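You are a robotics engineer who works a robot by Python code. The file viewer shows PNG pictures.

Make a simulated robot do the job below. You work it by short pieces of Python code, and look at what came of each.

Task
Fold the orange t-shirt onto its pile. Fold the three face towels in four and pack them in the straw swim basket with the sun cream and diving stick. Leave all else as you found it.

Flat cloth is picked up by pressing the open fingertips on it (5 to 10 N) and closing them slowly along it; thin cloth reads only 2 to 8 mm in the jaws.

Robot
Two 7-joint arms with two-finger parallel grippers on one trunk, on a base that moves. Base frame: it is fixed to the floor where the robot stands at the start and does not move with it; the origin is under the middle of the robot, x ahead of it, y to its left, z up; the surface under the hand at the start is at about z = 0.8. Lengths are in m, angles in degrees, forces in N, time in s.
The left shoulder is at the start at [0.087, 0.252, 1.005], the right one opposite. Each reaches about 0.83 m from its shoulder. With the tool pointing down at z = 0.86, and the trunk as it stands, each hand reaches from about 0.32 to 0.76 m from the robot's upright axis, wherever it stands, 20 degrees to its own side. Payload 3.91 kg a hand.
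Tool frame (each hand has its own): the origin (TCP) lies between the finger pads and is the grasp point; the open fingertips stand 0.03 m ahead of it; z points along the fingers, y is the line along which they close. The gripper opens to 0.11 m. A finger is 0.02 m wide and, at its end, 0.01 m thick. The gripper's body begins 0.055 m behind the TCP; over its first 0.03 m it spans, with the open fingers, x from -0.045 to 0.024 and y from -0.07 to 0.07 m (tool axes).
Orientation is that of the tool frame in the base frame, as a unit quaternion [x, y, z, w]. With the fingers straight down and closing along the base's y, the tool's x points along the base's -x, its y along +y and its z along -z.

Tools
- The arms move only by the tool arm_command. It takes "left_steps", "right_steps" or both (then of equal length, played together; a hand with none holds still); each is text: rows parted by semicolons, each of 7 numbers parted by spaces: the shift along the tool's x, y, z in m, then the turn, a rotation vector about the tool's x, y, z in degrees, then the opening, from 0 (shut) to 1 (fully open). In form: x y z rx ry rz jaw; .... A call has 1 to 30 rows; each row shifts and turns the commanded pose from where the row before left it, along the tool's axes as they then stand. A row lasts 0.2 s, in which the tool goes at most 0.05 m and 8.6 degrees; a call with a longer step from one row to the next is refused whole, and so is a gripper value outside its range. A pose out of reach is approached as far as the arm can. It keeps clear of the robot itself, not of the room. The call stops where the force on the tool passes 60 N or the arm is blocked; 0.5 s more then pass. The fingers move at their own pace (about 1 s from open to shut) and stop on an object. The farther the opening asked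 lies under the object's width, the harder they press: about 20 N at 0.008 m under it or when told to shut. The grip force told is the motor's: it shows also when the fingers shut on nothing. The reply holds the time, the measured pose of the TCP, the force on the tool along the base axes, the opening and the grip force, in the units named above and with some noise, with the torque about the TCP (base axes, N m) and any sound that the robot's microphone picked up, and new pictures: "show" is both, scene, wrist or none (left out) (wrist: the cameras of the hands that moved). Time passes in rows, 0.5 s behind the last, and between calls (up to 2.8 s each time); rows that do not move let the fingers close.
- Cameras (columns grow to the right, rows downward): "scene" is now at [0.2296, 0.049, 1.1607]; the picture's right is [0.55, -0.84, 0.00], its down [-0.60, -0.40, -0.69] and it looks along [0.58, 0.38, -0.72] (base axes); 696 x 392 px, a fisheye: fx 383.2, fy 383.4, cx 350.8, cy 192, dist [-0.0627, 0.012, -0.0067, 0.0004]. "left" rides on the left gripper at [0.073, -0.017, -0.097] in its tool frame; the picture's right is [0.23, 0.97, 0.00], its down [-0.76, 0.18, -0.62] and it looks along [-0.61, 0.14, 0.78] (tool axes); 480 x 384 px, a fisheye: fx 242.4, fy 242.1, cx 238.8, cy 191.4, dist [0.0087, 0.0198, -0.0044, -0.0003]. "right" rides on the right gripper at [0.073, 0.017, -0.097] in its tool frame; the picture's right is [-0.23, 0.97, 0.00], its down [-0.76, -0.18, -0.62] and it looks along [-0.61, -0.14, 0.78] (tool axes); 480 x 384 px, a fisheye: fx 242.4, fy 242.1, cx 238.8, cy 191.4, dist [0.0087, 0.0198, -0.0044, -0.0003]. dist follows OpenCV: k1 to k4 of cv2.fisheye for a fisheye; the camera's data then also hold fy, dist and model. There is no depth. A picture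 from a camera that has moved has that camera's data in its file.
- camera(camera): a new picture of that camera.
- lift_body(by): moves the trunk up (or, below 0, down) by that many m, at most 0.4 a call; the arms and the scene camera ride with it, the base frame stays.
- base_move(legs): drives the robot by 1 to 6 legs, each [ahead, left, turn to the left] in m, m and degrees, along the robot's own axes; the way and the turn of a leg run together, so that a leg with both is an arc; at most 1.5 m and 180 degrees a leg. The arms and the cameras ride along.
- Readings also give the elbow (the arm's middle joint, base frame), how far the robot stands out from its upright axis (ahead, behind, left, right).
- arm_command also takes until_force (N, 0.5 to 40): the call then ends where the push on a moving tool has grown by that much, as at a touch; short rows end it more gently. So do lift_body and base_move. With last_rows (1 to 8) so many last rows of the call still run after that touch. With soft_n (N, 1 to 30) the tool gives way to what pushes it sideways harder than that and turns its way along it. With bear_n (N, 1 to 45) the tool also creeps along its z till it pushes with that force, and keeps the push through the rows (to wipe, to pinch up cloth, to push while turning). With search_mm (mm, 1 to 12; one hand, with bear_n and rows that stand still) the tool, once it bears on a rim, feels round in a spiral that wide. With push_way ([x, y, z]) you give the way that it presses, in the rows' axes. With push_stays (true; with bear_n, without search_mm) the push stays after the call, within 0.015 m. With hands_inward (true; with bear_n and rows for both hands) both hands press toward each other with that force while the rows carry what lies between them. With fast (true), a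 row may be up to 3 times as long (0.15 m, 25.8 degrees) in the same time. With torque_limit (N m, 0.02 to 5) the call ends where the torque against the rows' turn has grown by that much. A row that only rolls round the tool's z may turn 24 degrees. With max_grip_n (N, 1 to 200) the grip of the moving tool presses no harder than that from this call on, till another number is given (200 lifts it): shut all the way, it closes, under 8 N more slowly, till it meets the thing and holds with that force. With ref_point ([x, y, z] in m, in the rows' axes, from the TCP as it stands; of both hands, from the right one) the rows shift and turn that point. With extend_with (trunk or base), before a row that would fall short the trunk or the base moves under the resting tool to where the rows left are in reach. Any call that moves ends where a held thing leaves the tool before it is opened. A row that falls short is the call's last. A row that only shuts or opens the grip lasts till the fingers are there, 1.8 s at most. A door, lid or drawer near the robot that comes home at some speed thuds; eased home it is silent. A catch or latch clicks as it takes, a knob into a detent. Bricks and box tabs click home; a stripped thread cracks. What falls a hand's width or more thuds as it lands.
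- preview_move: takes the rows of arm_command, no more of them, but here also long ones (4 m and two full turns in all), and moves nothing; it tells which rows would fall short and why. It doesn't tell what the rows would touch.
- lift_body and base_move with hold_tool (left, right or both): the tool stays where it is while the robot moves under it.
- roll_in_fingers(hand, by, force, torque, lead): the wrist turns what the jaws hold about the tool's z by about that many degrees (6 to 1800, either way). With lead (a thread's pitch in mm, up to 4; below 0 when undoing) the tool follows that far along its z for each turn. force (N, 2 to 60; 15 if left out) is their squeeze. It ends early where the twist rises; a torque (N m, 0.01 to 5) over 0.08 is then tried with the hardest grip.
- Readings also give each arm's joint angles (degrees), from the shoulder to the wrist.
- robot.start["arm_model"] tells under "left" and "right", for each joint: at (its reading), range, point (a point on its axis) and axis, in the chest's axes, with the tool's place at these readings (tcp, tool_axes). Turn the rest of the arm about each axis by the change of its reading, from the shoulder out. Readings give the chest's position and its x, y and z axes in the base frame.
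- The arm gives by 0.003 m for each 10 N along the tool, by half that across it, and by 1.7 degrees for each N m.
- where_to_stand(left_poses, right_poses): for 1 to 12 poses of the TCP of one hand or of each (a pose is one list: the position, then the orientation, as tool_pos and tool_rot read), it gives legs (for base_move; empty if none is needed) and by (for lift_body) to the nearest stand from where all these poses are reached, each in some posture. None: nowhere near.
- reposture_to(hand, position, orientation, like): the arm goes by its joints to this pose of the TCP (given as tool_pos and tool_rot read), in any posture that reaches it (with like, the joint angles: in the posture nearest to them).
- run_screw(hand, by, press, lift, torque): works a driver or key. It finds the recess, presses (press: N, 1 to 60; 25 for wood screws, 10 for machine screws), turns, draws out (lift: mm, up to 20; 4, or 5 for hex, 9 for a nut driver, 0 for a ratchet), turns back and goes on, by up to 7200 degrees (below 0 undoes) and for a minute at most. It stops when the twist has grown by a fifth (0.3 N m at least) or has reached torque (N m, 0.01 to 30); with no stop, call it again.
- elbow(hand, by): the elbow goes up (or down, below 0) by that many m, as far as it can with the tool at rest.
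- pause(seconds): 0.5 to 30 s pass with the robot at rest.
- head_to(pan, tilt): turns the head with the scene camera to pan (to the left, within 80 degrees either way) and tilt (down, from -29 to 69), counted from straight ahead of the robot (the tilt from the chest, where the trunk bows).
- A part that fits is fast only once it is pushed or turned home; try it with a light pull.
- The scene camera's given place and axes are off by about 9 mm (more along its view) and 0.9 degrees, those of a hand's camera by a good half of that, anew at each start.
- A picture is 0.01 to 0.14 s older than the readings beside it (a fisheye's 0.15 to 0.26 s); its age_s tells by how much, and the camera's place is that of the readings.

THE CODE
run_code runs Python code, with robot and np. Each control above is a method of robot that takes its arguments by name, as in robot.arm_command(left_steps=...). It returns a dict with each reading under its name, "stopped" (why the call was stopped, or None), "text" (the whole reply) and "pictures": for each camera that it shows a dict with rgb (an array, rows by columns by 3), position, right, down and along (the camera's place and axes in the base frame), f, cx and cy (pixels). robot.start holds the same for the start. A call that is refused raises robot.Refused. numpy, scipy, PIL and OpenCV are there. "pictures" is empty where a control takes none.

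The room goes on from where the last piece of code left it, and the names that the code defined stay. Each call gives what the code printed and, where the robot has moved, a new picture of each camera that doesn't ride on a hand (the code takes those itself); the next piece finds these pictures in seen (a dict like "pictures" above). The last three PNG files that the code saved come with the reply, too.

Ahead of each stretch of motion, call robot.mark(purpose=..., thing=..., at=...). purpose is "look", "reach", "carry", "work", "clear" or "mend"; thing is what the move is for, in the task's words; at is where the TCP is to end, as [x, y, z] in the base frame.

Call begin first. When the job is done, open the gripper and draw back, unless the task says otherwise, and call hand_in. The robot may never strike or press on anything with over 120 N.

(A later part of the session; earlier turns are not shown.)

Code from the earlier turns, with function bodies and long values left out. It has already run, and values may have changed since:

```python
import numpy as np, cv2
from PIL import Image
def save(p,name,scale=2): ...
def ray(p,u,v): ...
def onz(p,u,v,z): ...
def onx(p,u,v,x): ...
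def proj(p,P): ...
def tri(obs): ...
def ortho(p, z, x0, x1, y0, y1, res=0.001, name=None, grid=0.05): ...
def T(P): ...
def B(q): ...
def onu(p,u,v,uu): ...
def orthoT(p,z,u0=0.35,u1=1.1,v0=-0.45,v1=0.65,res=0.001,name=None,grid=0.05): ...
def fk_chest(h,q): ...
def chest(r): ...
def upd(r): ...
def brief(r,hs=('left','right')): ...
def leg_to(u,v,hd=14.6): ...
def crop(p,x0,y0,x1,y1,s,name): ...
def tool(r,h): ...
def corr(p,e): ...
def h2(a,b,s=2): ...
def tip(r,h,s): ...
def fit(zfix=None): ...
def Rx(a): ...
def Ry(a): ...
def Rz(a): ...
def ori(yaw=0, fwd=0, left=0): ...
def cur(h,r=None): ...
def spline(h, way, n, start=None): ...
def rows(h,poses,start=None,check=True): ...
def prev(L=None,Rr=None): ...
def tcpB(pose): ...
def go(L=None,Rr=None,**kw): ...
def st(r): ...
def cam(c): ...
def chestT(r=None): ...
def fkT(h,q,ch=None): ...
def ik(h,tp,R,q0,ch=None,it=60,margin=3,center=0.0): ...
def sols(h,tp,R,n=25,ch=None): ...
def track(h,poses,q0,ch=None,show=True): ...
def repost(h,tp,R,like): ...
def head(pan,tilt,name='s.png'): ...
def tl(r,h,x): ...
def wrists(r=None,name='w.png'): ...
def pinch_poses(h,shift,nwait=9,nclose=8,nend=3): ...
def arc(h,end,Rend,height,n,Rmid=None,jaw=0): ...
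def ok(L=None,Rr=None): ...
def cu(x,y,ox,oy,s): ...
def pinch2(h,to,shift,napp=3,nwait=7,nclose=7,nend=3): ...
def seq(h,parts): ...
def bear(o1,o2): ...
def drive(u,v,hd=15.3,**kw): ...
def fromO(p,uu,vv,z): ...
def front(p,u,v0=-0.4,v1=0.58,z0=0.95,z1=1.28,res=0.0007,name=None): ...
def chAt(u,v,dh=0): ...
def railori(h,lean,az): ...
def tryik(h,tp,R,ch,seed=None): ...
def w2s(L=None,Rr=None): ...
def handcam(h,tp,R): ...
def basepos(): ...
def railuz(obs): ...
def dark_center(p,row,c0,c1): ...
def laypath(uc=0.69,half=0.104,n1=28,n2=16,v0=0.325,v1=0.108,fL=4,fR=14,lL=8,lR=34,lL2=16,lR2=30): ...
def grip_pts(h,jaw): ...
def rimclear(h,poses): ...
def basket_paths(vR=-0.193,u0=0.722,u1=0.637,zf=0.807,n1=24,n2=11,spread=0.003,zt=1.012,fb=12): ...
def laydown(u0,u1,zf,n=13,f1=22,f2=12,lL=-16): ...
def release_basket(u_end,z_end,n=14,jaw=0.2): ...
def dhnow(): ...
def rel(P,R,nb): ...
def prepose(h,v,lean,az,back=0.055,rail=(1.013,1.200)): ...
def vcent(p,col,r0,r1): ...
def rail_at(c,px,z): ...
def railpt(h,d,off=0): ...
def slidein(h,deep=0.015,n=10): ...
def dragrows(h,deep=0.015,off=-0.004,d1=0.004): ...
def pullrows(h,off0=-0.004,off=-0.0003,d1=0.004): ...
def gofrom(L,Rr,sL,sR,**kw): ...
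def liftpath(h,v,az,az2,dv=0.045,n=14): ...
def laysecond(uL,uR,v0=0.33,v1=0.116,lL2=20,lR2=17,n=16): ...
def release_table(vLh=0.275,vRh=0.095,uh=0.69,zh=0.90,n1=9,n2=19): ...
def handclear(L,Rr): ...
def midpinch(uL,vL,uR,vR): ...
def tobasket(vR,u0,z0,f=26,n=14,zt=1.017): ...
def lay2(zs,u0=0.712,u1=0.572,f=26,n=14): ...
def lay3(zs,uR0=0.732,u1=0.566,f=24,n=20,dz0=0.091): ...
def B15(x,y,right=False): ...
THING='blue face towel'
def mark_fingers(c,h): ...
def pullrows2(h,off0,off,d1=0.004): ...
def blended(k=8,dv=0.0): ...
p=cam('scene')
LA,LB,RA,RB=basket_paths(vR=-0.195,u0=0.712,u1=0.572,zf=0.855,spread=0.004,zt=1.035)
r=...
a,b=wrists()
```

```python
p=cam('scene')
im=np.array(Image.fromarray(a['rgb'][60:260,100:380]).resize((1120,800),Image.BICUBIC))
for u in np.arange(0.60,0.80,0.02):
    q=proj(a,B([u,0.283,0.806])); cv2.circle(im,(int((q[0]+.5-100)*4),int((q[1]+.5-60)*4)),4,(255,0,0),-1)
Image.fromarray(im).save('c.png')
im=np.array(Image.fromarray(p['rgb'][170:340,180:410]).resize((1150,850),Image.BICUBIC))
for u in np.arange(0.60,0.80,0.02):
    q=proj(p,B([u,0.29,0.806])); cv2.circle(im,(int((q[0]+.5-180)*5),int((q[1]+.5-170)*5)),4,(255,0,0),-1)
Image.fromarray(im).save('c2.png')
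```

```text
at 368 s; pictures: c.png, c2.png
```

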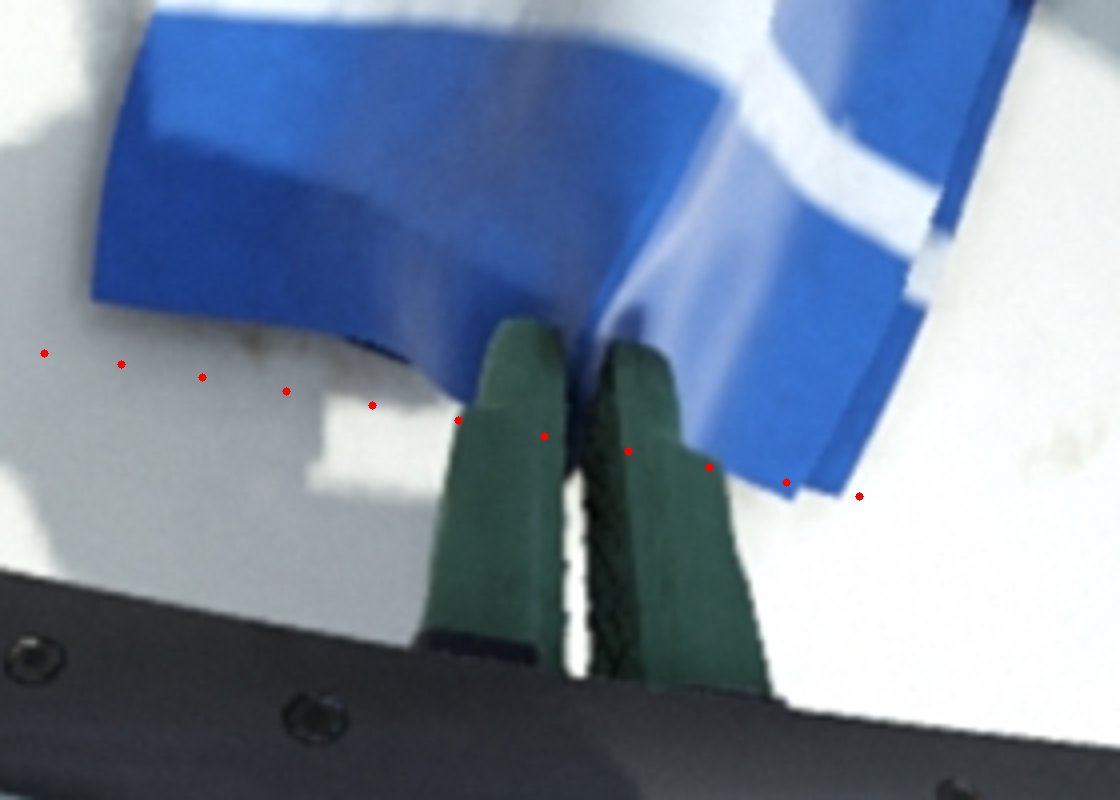

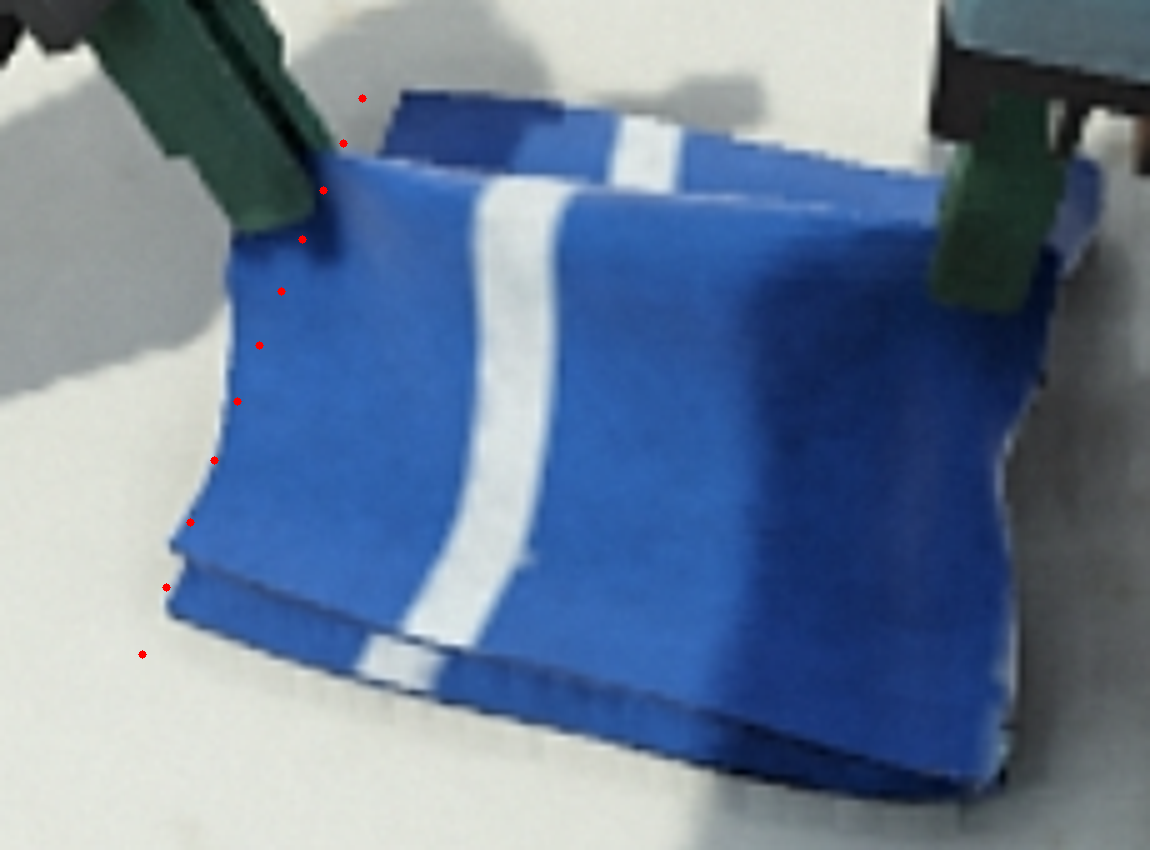

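```python
r=go(LA[3:8],RA[3:8])
a,b=wrists(); p=cam('scene'); Image.fromarray(p['rgb'][70:290,180:450]).resize((1080,880),Image.BICUBIC).save('c.png')
```

```text
t 369.8 stopped None chest [0.221 0.098 1.019]
  left tip [0.6868 0.2547 0.9874] z [-0.   -0.38 -0.93] F [0.6, -0.5, -0.6] gap 0.006 gf 6.1 q [138.0, 41.4, -76.2, 92.4, -66.0, 93.3, -32.9] elb [0.5  0.55 1.07]
  right tip [0.6847 0.0955 0.9883] z [ 0.    0.14 -0.99] F [-0.2, 0.4, -0.3] gap 0.0044 gf 19.9 q [140.8, 12.5, -77.1, 78.2, -75.1, 101.0, -19.8] elb [ 0.56 -0.2   1.1 ]
  >> left joints allow a turn about the tool's z of: [140.0, -220.0]
  >> right joints allow a turn about the tool's z of: [200.0, -150.0]
  >> stops so far: 1
at 371 s; pictures: scene, w.png, c.png
```

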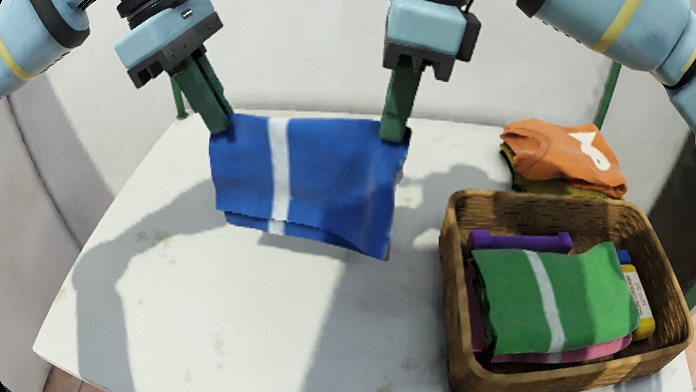

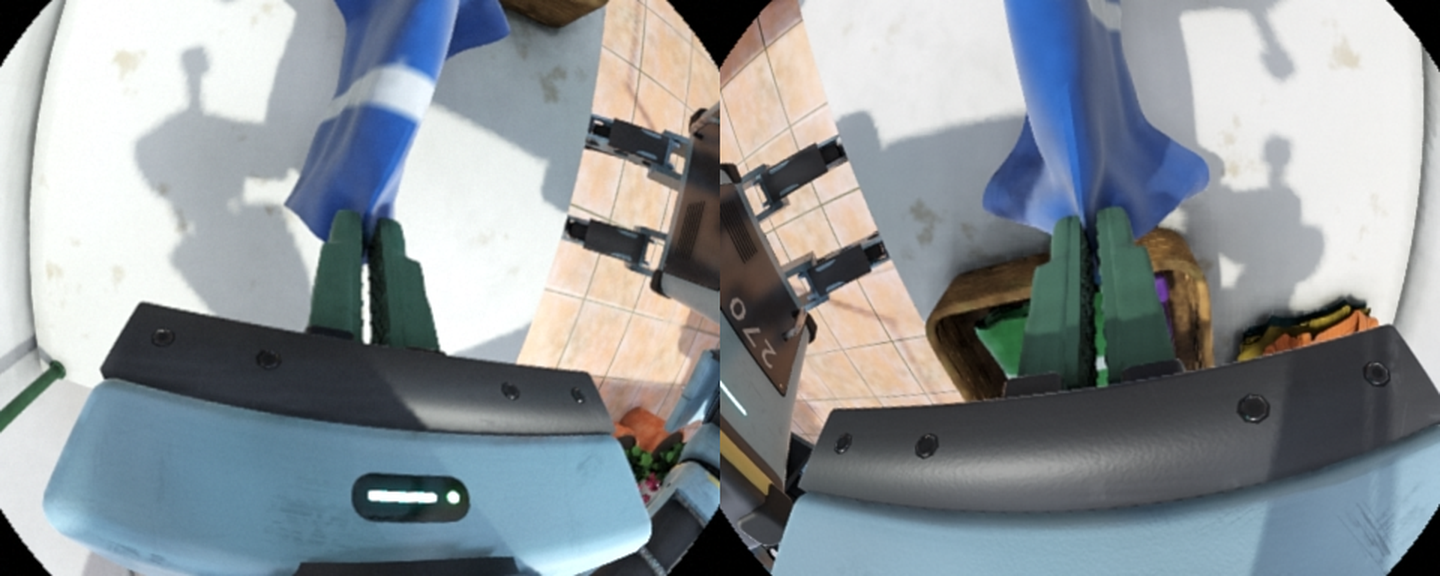

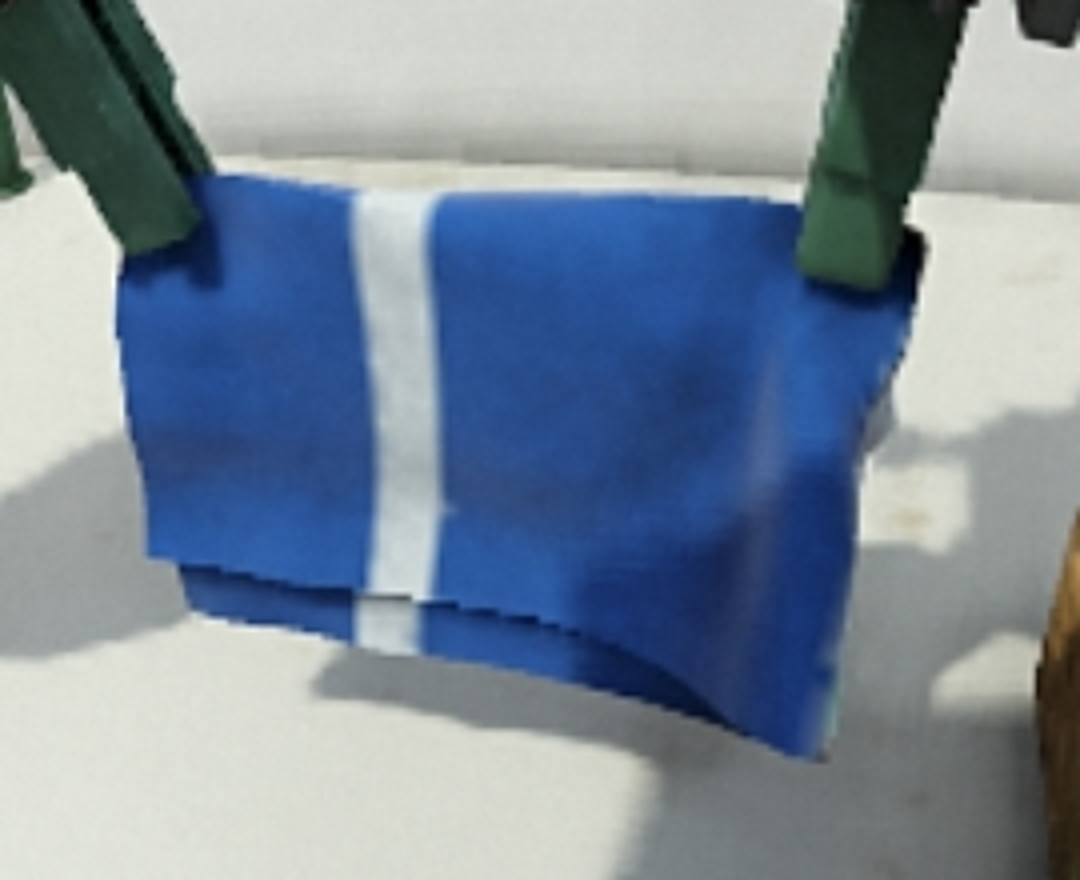

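```python
L,Rr=tobasket(-0.195,0.714,0.997,zt=1.032)
print(rimclear('left',L),rimclear('right',Rr),handclear(L,Rr))
if ok(L,Rr):
    robot.mark(purpose='carry',thing=THING,at=tcpB(L[-1]))
    r=go(L,Rr)
a,b=wrists()
```

```text
0.118 0.1212 0.03
every row is in reach
t 375.6 stopped None chest [0.221 0.098 1.018]
  left tip [ 0.7135 -0.0352  0.9979] z [ 0.44 -0.4  -0.8 ] F [0.8, -1.3, -0.1] gap 0.0047 gf 19.5 q [146.0, 4.9, -85.9, 85.6, -94.0, 69.3, 1.4] elb [0.55 0.35 1.13]
  right tip [ 0.7132 -0.1945  0.9967] z [ 0.43  0.15 -0.89] F [-0.2, 1.1, -0.5] gap 0.0044 gf 20.1 q [139.8, 60.4, -75.1, 107.2, -87.9, 89.9, -38.9] elb [ 0.42 -0.43  1.06]
  >> left joints allow a turn about the tool's z of: [170.0, -170.0]
  >> right joints allow a turn about the tool's z of: [210.0, -130.0]
  >> stops so far: 1
at 376 s; pictures: scene, w.png
```

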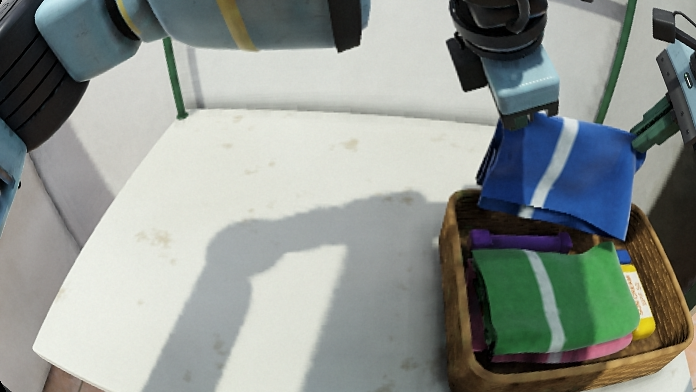

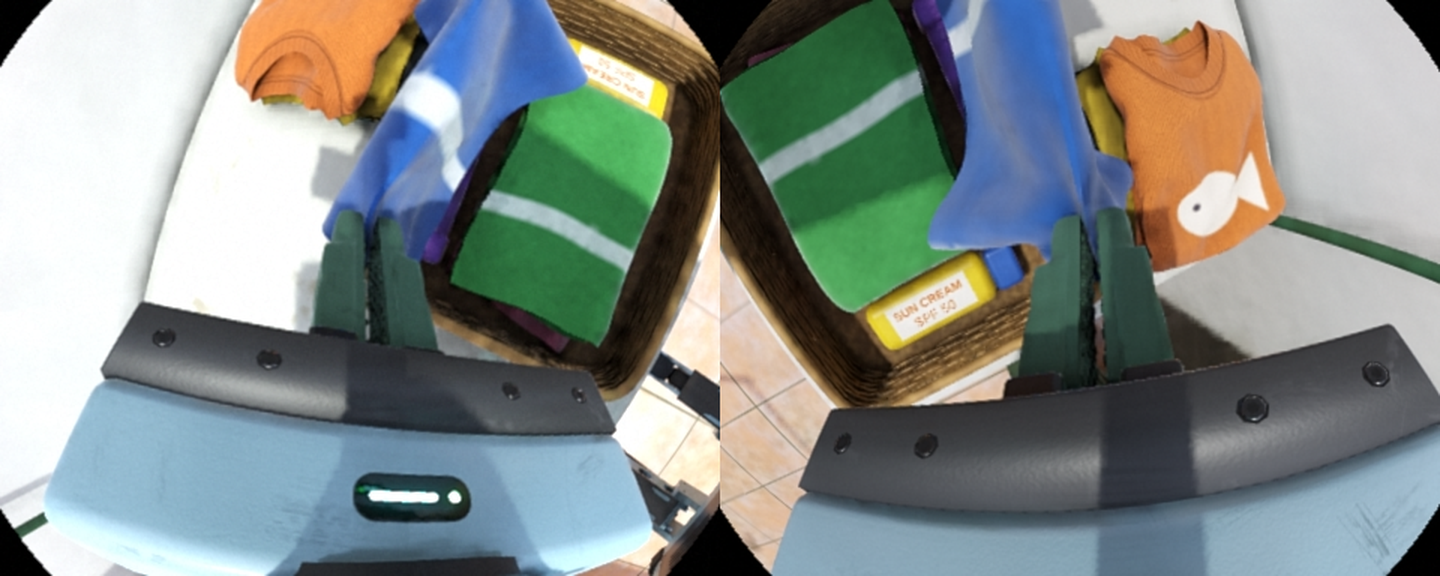

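```python
p=cam('scene')
X,res=tri([(p,625,240),(b,*B15(929,244,1)),(a,*B15(588,80))]); print('near right corner',T(X),res)
X,res=tri([(p,625,240),(b,*B15(929,244,1))]); print('near right corner',T(X),res)
Image.fromarray(p['rgb'][90:392,430:696]).resize((1064,1208),Image.BICUBIC).save('c.png')
```

```text
near right corner [ 0.6413 -0.1885  0.9141] [0.0013 0.0058 0.0065]
near right corner [ 0.646  -0.1917  0.9105] [0.0003 0.0003]
at 377 s; pictures: c.png
```

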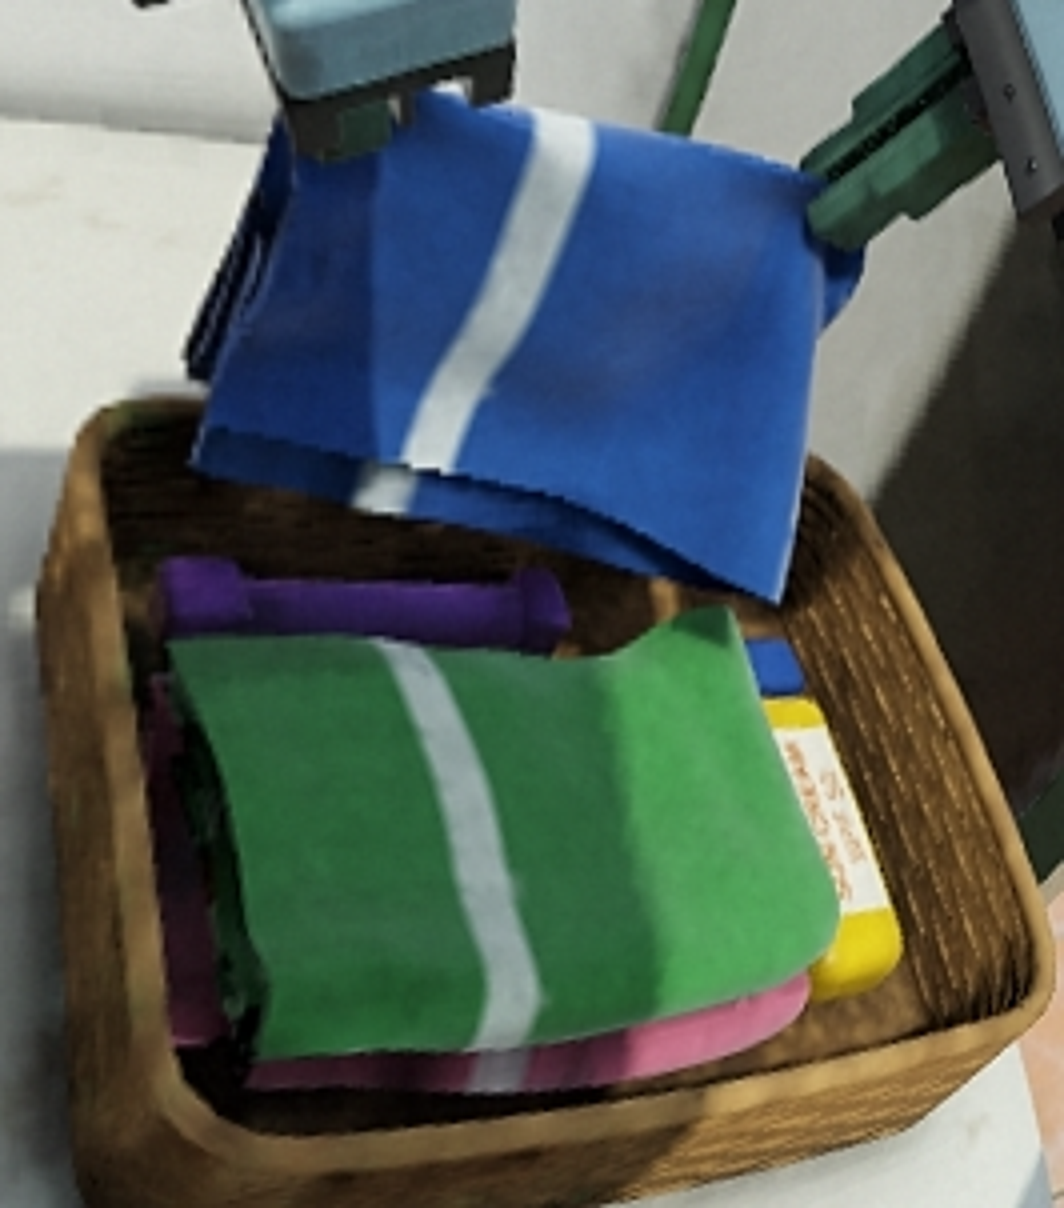

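```python
L,Rr=lay3(0.853,uR0=0.739,u1=0.566,dz0=0.087)
for i,x in enumerate(L): x[0][2]+=0.005*np.sin(np.pi*min(1,(i+1)/14))
print(rimclear('left',L),rimclear('right',Rr),handclear(L,Rr),[round(np.linalg.norm(x[0]-y[0]),3) for x,y in zip(L,Rr)][::3])
if min(rimclear('left',L),rimclear('right',Rr))>0.01 and ok(L,Rr):
    robot.mark(purpose='carry',thing=THING,at=tcpB(L[-1]))
    r=go(L,Rr)
a,b=wrists()
Image.fromarray(np.hstack([orthoT(c,0.872,0.47,0.78,-0.33,0.05,0.0006) for c in (a,b)])).save('o.png')
```

```text
0.0365 0.043 0.021 [np.float64(0.159), np.float64(0.16), np.float64(0.16), np.float64(0.159), np.float64(0.159), np.float64(0.159), np.float64(0.159)]
every row is in reach
t 381.4 stopped None chest [0.221 0.098 1.018]
  left tip [ 0.5656 -0.0342  0.8924] z [ 0.24 -0.29 -0.93] F [1.0, 0.1, 0.4] gap 0.0044 gf 20.0 q [142.7, 2.4, -89.3, 106.4, -91.3, 73.4, 18.9] elb [0.56 0.34 1.11]
  right tip [ 0.5673 -0.1948  0.8886] z [ 0.25  0.17 -0.95] F [0.4, 0.3, 0.0] gap 0.0044 gf 20.2 q [128.8, 78.2, -73.6, 135.3, -82.3, 87.2, -30.4] elb [ 0.34 -0.47  1.02]
  >> left joints allow a turn about the tool's z of: [190.0, -150.0]
  >> right joints allow a turn about the tool's z of: [200.0, -140.0]
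  >> stops so far: 1
at 381 s; pictures: scene, w.png, o.png
```

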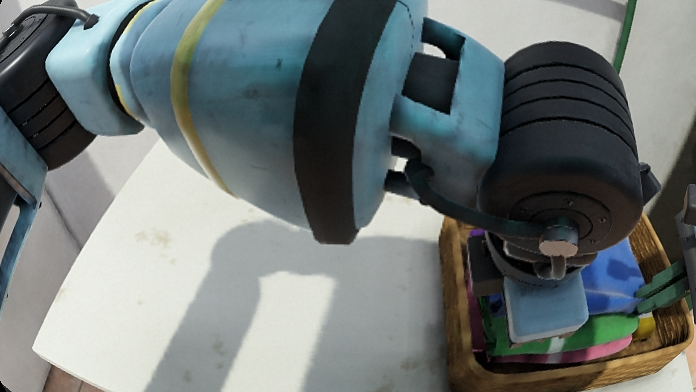

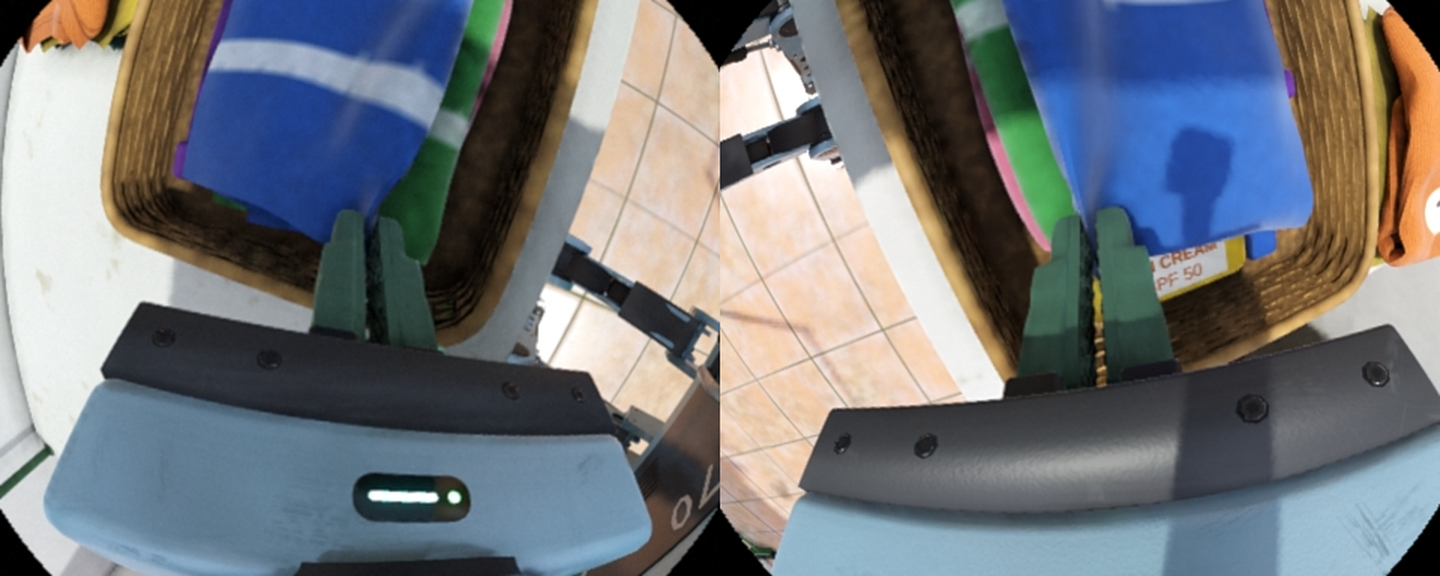

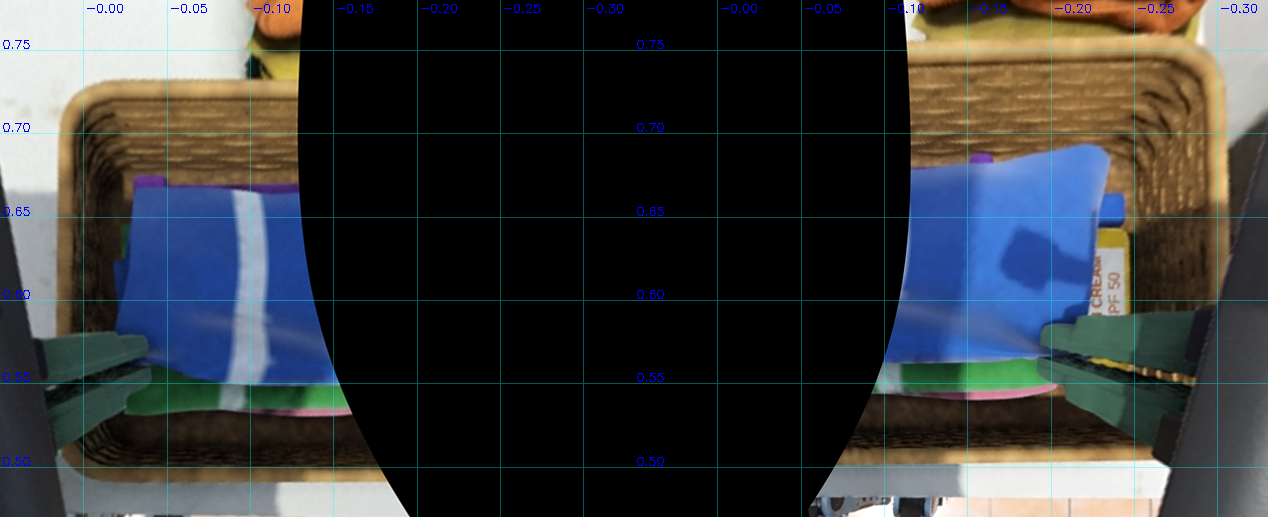

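```python
out=[]
for h,yaw,l in (('left',90,-16),('right',-90,10)):
    P,R,_=cur(h); v=P[1]
    A=spline(h,[(1,[0.558,v,0.887],ori(yaw,10,l),0)],2)
    out.append(A+spline(h,[(0.25,[0.553,v,0.886],ori(yaw,2,l),0.2),(0.5,[0.547,v,0.889],ori(yaw,-2,l),0.2),(0.75,[0.558,v+0.003,0.935],ori(yaw,2,l*1.2),0.2),(1,[0.62,v+0.05,1.02],ori(yaw,14,l*1.4),.33)],14,A[-1]))
L,Rr=out
print(rimclear('left',L),rimclear('right',Rr),handclear(L,Rr))
if min(rimclear('left',L),rimclear('right',Rr))>0.005 and ok(L,Rr):
    robot.mark(purpose='clear',thing=THING,at=tcpB(L[-1]))
    r=go(L,Rr)
a,b=wrists(); p=cam('scene')
Image.fromarray(np.hstack([orthoT(c,0.872,0.47,0.78,-0.33,0.05,0.0008) for c in (p,a,b)])).save('o.png')
Image.fromarray(p['rgb'][180:392,430:696]).resize((1330,1060),Image.BICUBIC).save('c.png')
```

```text
0.0197 0.0203 0.017
every row is in reach
t 385.0 stopped None chest [0.222 0.099 1.017]
  left tip [0.6198 0.0158 1.02  ] z [ 0.24 -0.37 -0.9 ] F [0.0, 0.4, -0.7] gap 0.0369 gf 0.1 q [148.6, 12.5, -78.8, 97.8, -79.1, 79.8, 2.4] elb [0.54 0.39 1.14]
  right tip [ 0.6195 -0.1448  1.0196] z [ 0.24  0.23 -0.94] F [0.0, -0.1, 0.0] gap 0.0369 gf 0.0 q [143.6, 58.9, -70.3, 114.4, -71.1, 98.6, -26.8] elb [ 0.42 -0.42  1.08]
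  >> left joints allow a turn about the tool's z of: [170.0, -170.0]
  >> right joints allow a turn about the tool's z of: [200.0, -150.0]
  >> stops so far: 1
at 385 s; pictures: scene, w.png, o.png, c.png
```

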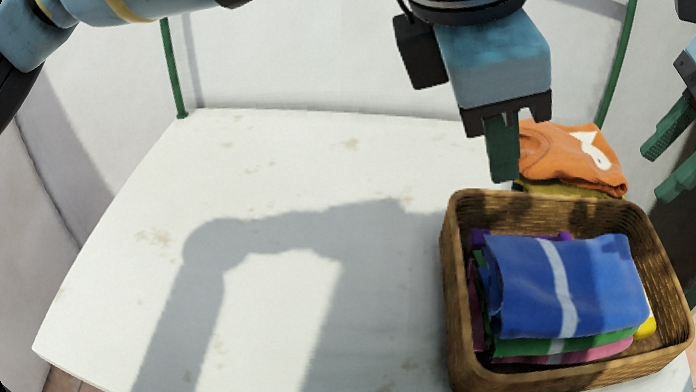

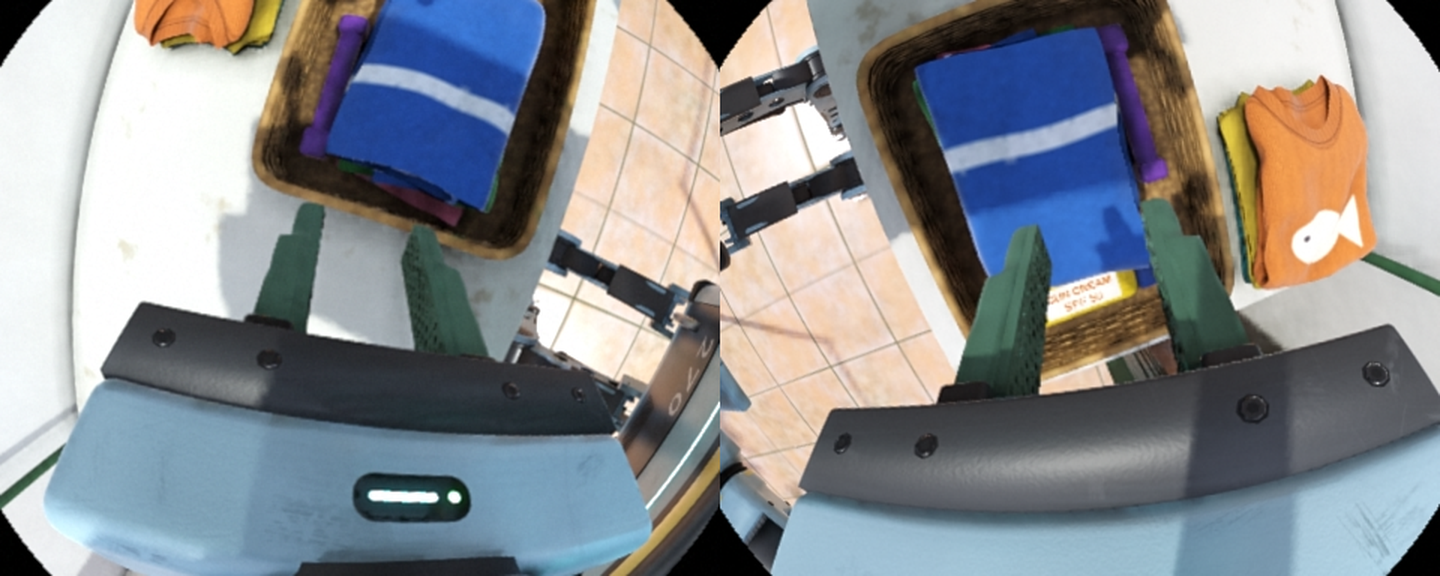

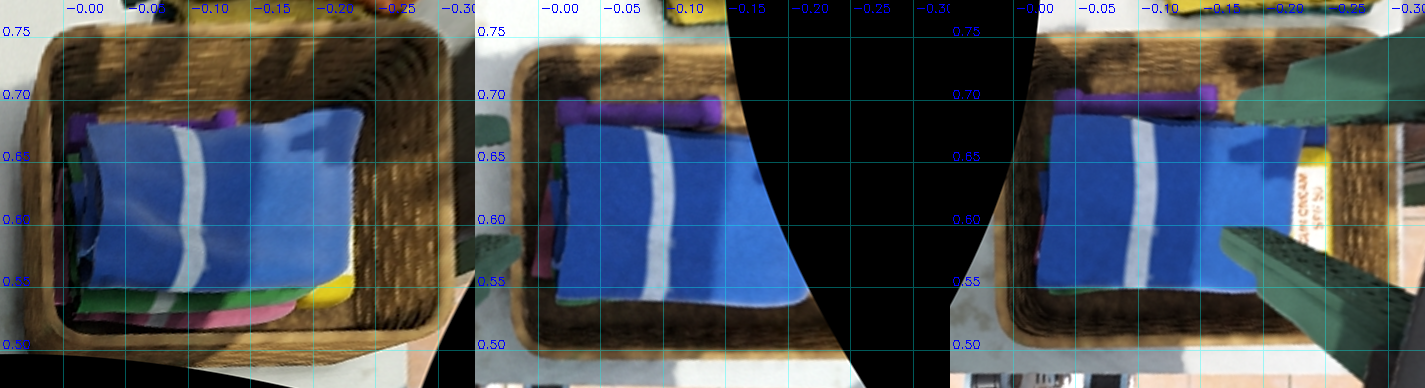

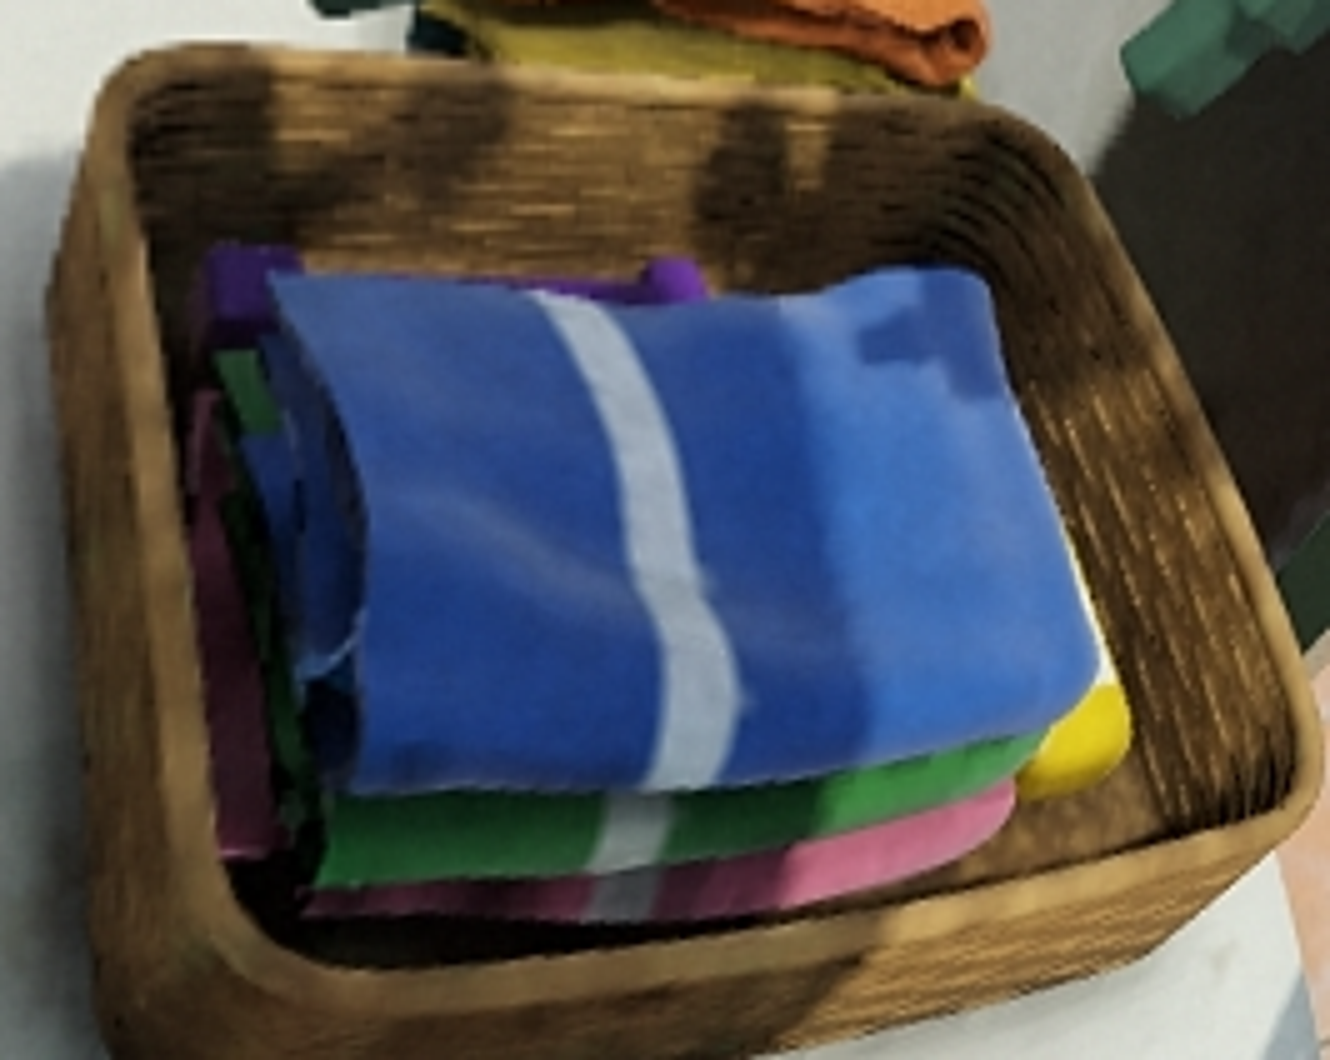

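```python
for nm,obs in (('far left',[(p,483.6,234.2),(a,*B15(328,152)),(b,*B15(1097,27,1))]),('stripe far',[(p,541,238.5),(a,*B15(353,73)),(b,*B15(1116,116,1))]),('stripe near top',[(p,568.5,318),(a,*B15(490,108)),(b,*B15(985,148,1))])):
    X,res=tri(obs); print(nm,T(X),res)
Image.fromarray(np.hstack([orthoT(c,0.875,0.72,1.05,-0.40,-0.02,0.0006) for c in (p,b)])).save('o.png')
Image.fromarray(a['rgb'][0:180,190:400]).resize((1260,1080),Image.BICUBIC).save('c.png')
```

```text
far left [ 0.6878 -0.0254  0.8605] [0.0032 0.0086 0.0071]
stripe far [ 0.6844 -0.1006  0.8613] [0.0034 0.0062 0.0052]
stripe near top [ 0.5703 -0.0991  0.8738] [0.0029 0.0087 0.0107]
at 385 s; pictures: o.png, c.png
```

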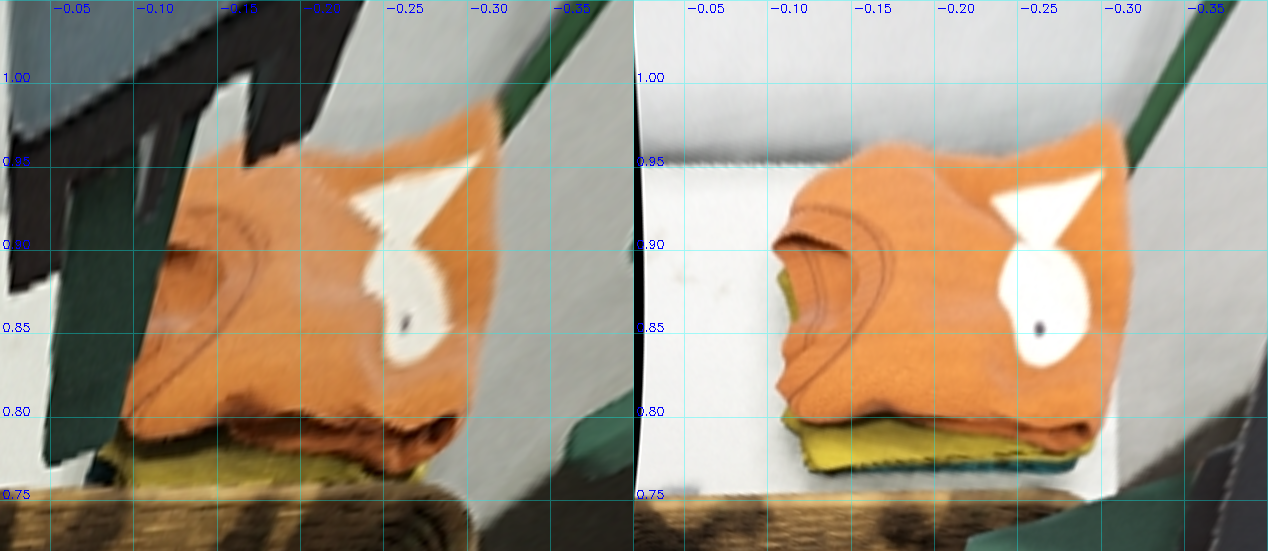

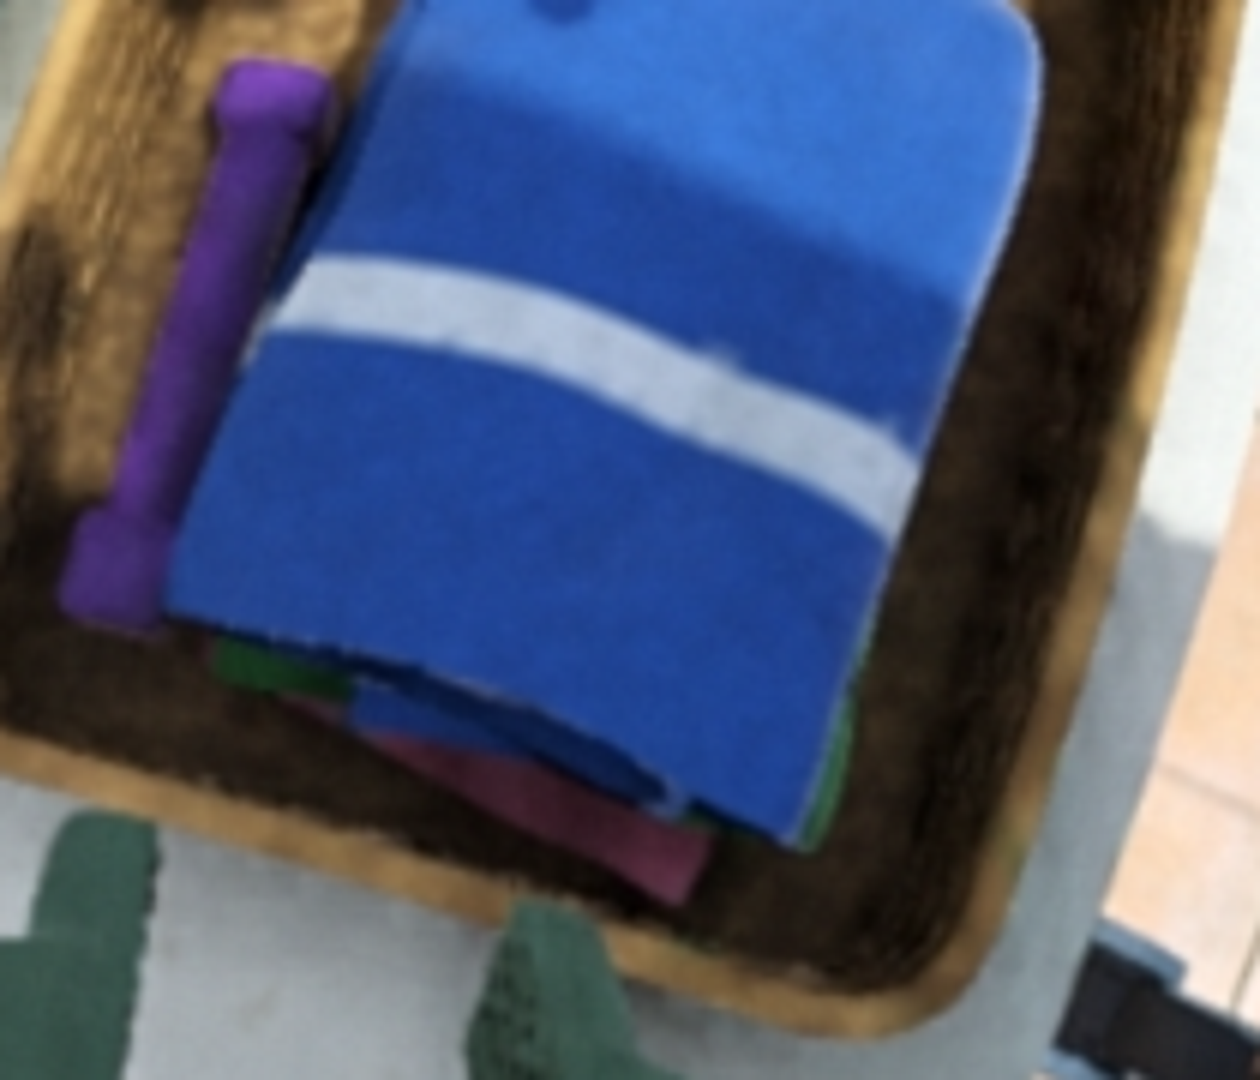

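```python
def atz(c,u,v,z):
    o=T(c['position']); d=T(ray(c,u,v)); return o+(z-o[2])/d[2]*d
sc=lambda x,y:(430+x/5-.4,180+y/5-.4); lc=lambda x,y:(190+x/6-.4,y/6-.4)
for nm,s_,l_ in (('top',sc(270,272),lc(165,610)),('bottom',sc(243,434),lc(352,728)),('green top',sc(217,350),lc(215,682)),('outer fold',sc(358,785),lc(805,850)),('inner fold',sc(320,672),lc(680,808))):
    X,res=tri([(p,*s_),(a,*l_)]); print(nm,T(X),res)
```

```text
top [ 0.6788 -0.02    0.8738] [0.0012 0.0012]
bottom [ 0.6346 -0.0079  0.8713] [0.0006 0.0006]
green top [ 0.6668 -0.009   0.8603] [0.0009 0.0009]
outer fold [ 0.5424 -0.0143  0.8894] [0.0004 0.0004]
inner fold [ 0.5682 -0.0126  0.8849] [0.001 0.001]
at 385 s; pictures: none, as the robot has not moved
```

```python
L=spline('left',[(1,[0.56,0.24,1.06],ori(85,18,-18),1.0)],10); Rr=spline('right',[(1,[0.56,-0.13,1.08],ori(-88,18,12),1.0)],10)
print(handclear(L,Rr))
if ok(L,Rr):
    robot.mark(purpose='clear',thing='straw swim basket',at=tcpB(L[-1]))
    r=go(L,Rr)
a,b=wrists(); p=cam('scene'); save(p,'s.png')
```

```text
0.058
every row is in reach
t 387.5 stopped None chest [0.221 0.098 1.018]
  left tip [0.5605 0.2394 1.0601] z [ 0.31 -0.29 -0.91] F [0.7, -0.1, 0.8] gap 0.11 gf 0.1 q [152.5, 47.8, -69.2, 122.2, -66.7, 92.6, -10.2] elb [0.45 0.58 1.13]
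  right tip [ 0.56   -0.1309  1.0801] z [ 0.32  0.2  -0.93] F [0.0, -0.3, -0.1] gap 0.1097 gf 0.1 q [152.3, 57.1, -64.6, 119.4, -64.5, 104.7, -18.1] elb [ 0.42 -0.42  1.11]
  >> left joints allow a turn about the tool's z of: [170.0, -180.0]
  >> right joints allow a turn about the tool's z of: [190.0, -150.0]
  >> stops so far: 1
at 387 s; pictures: scene, w.png, s.png
```

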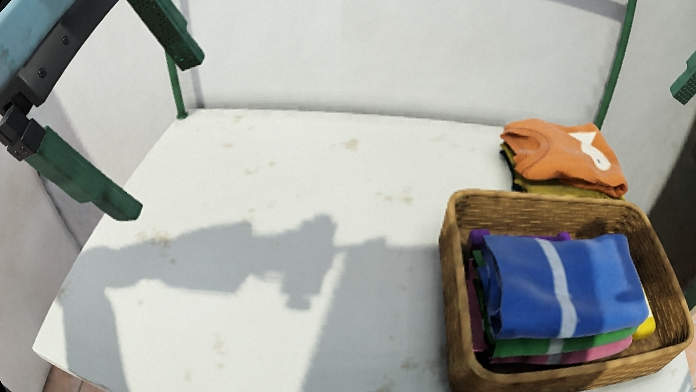

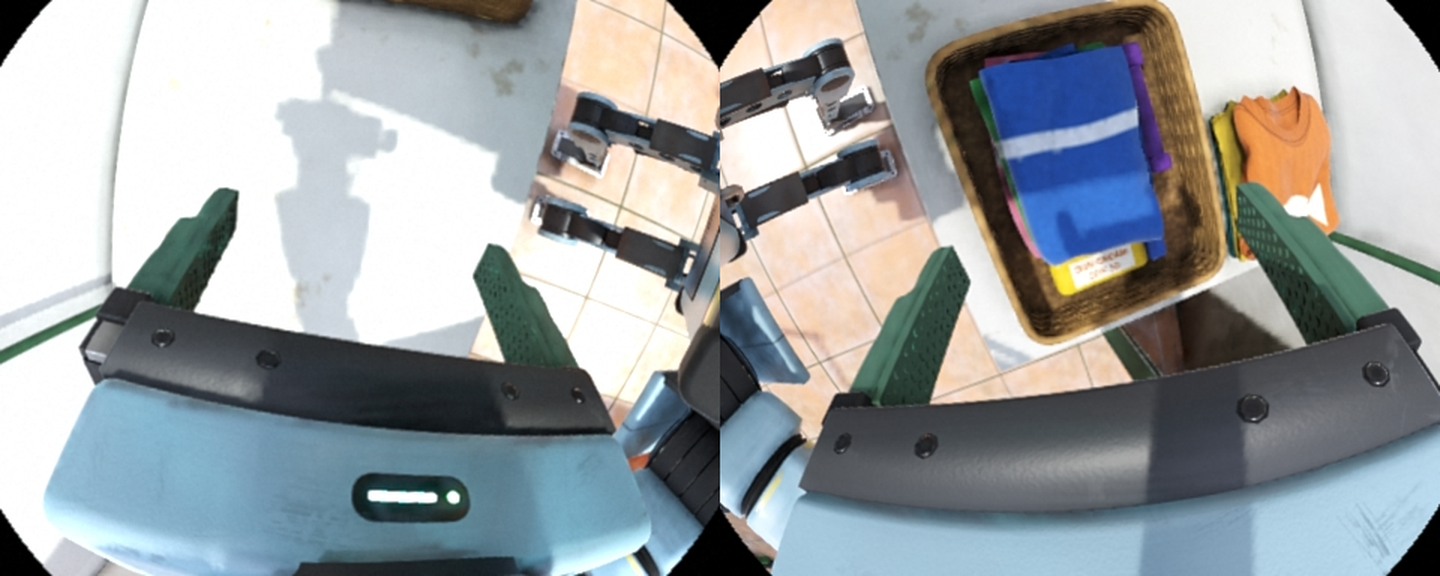

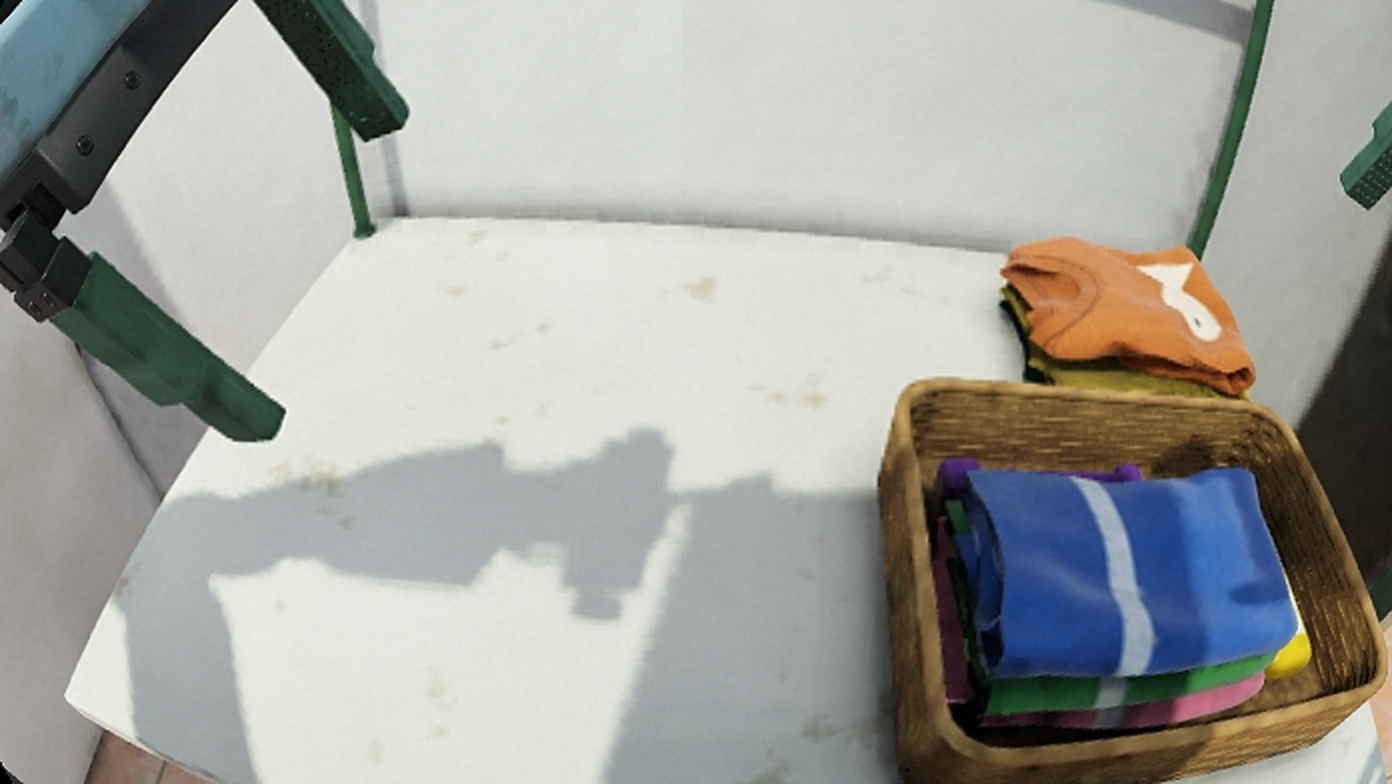

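Request:
hand_in()

```text
Handed in.
```

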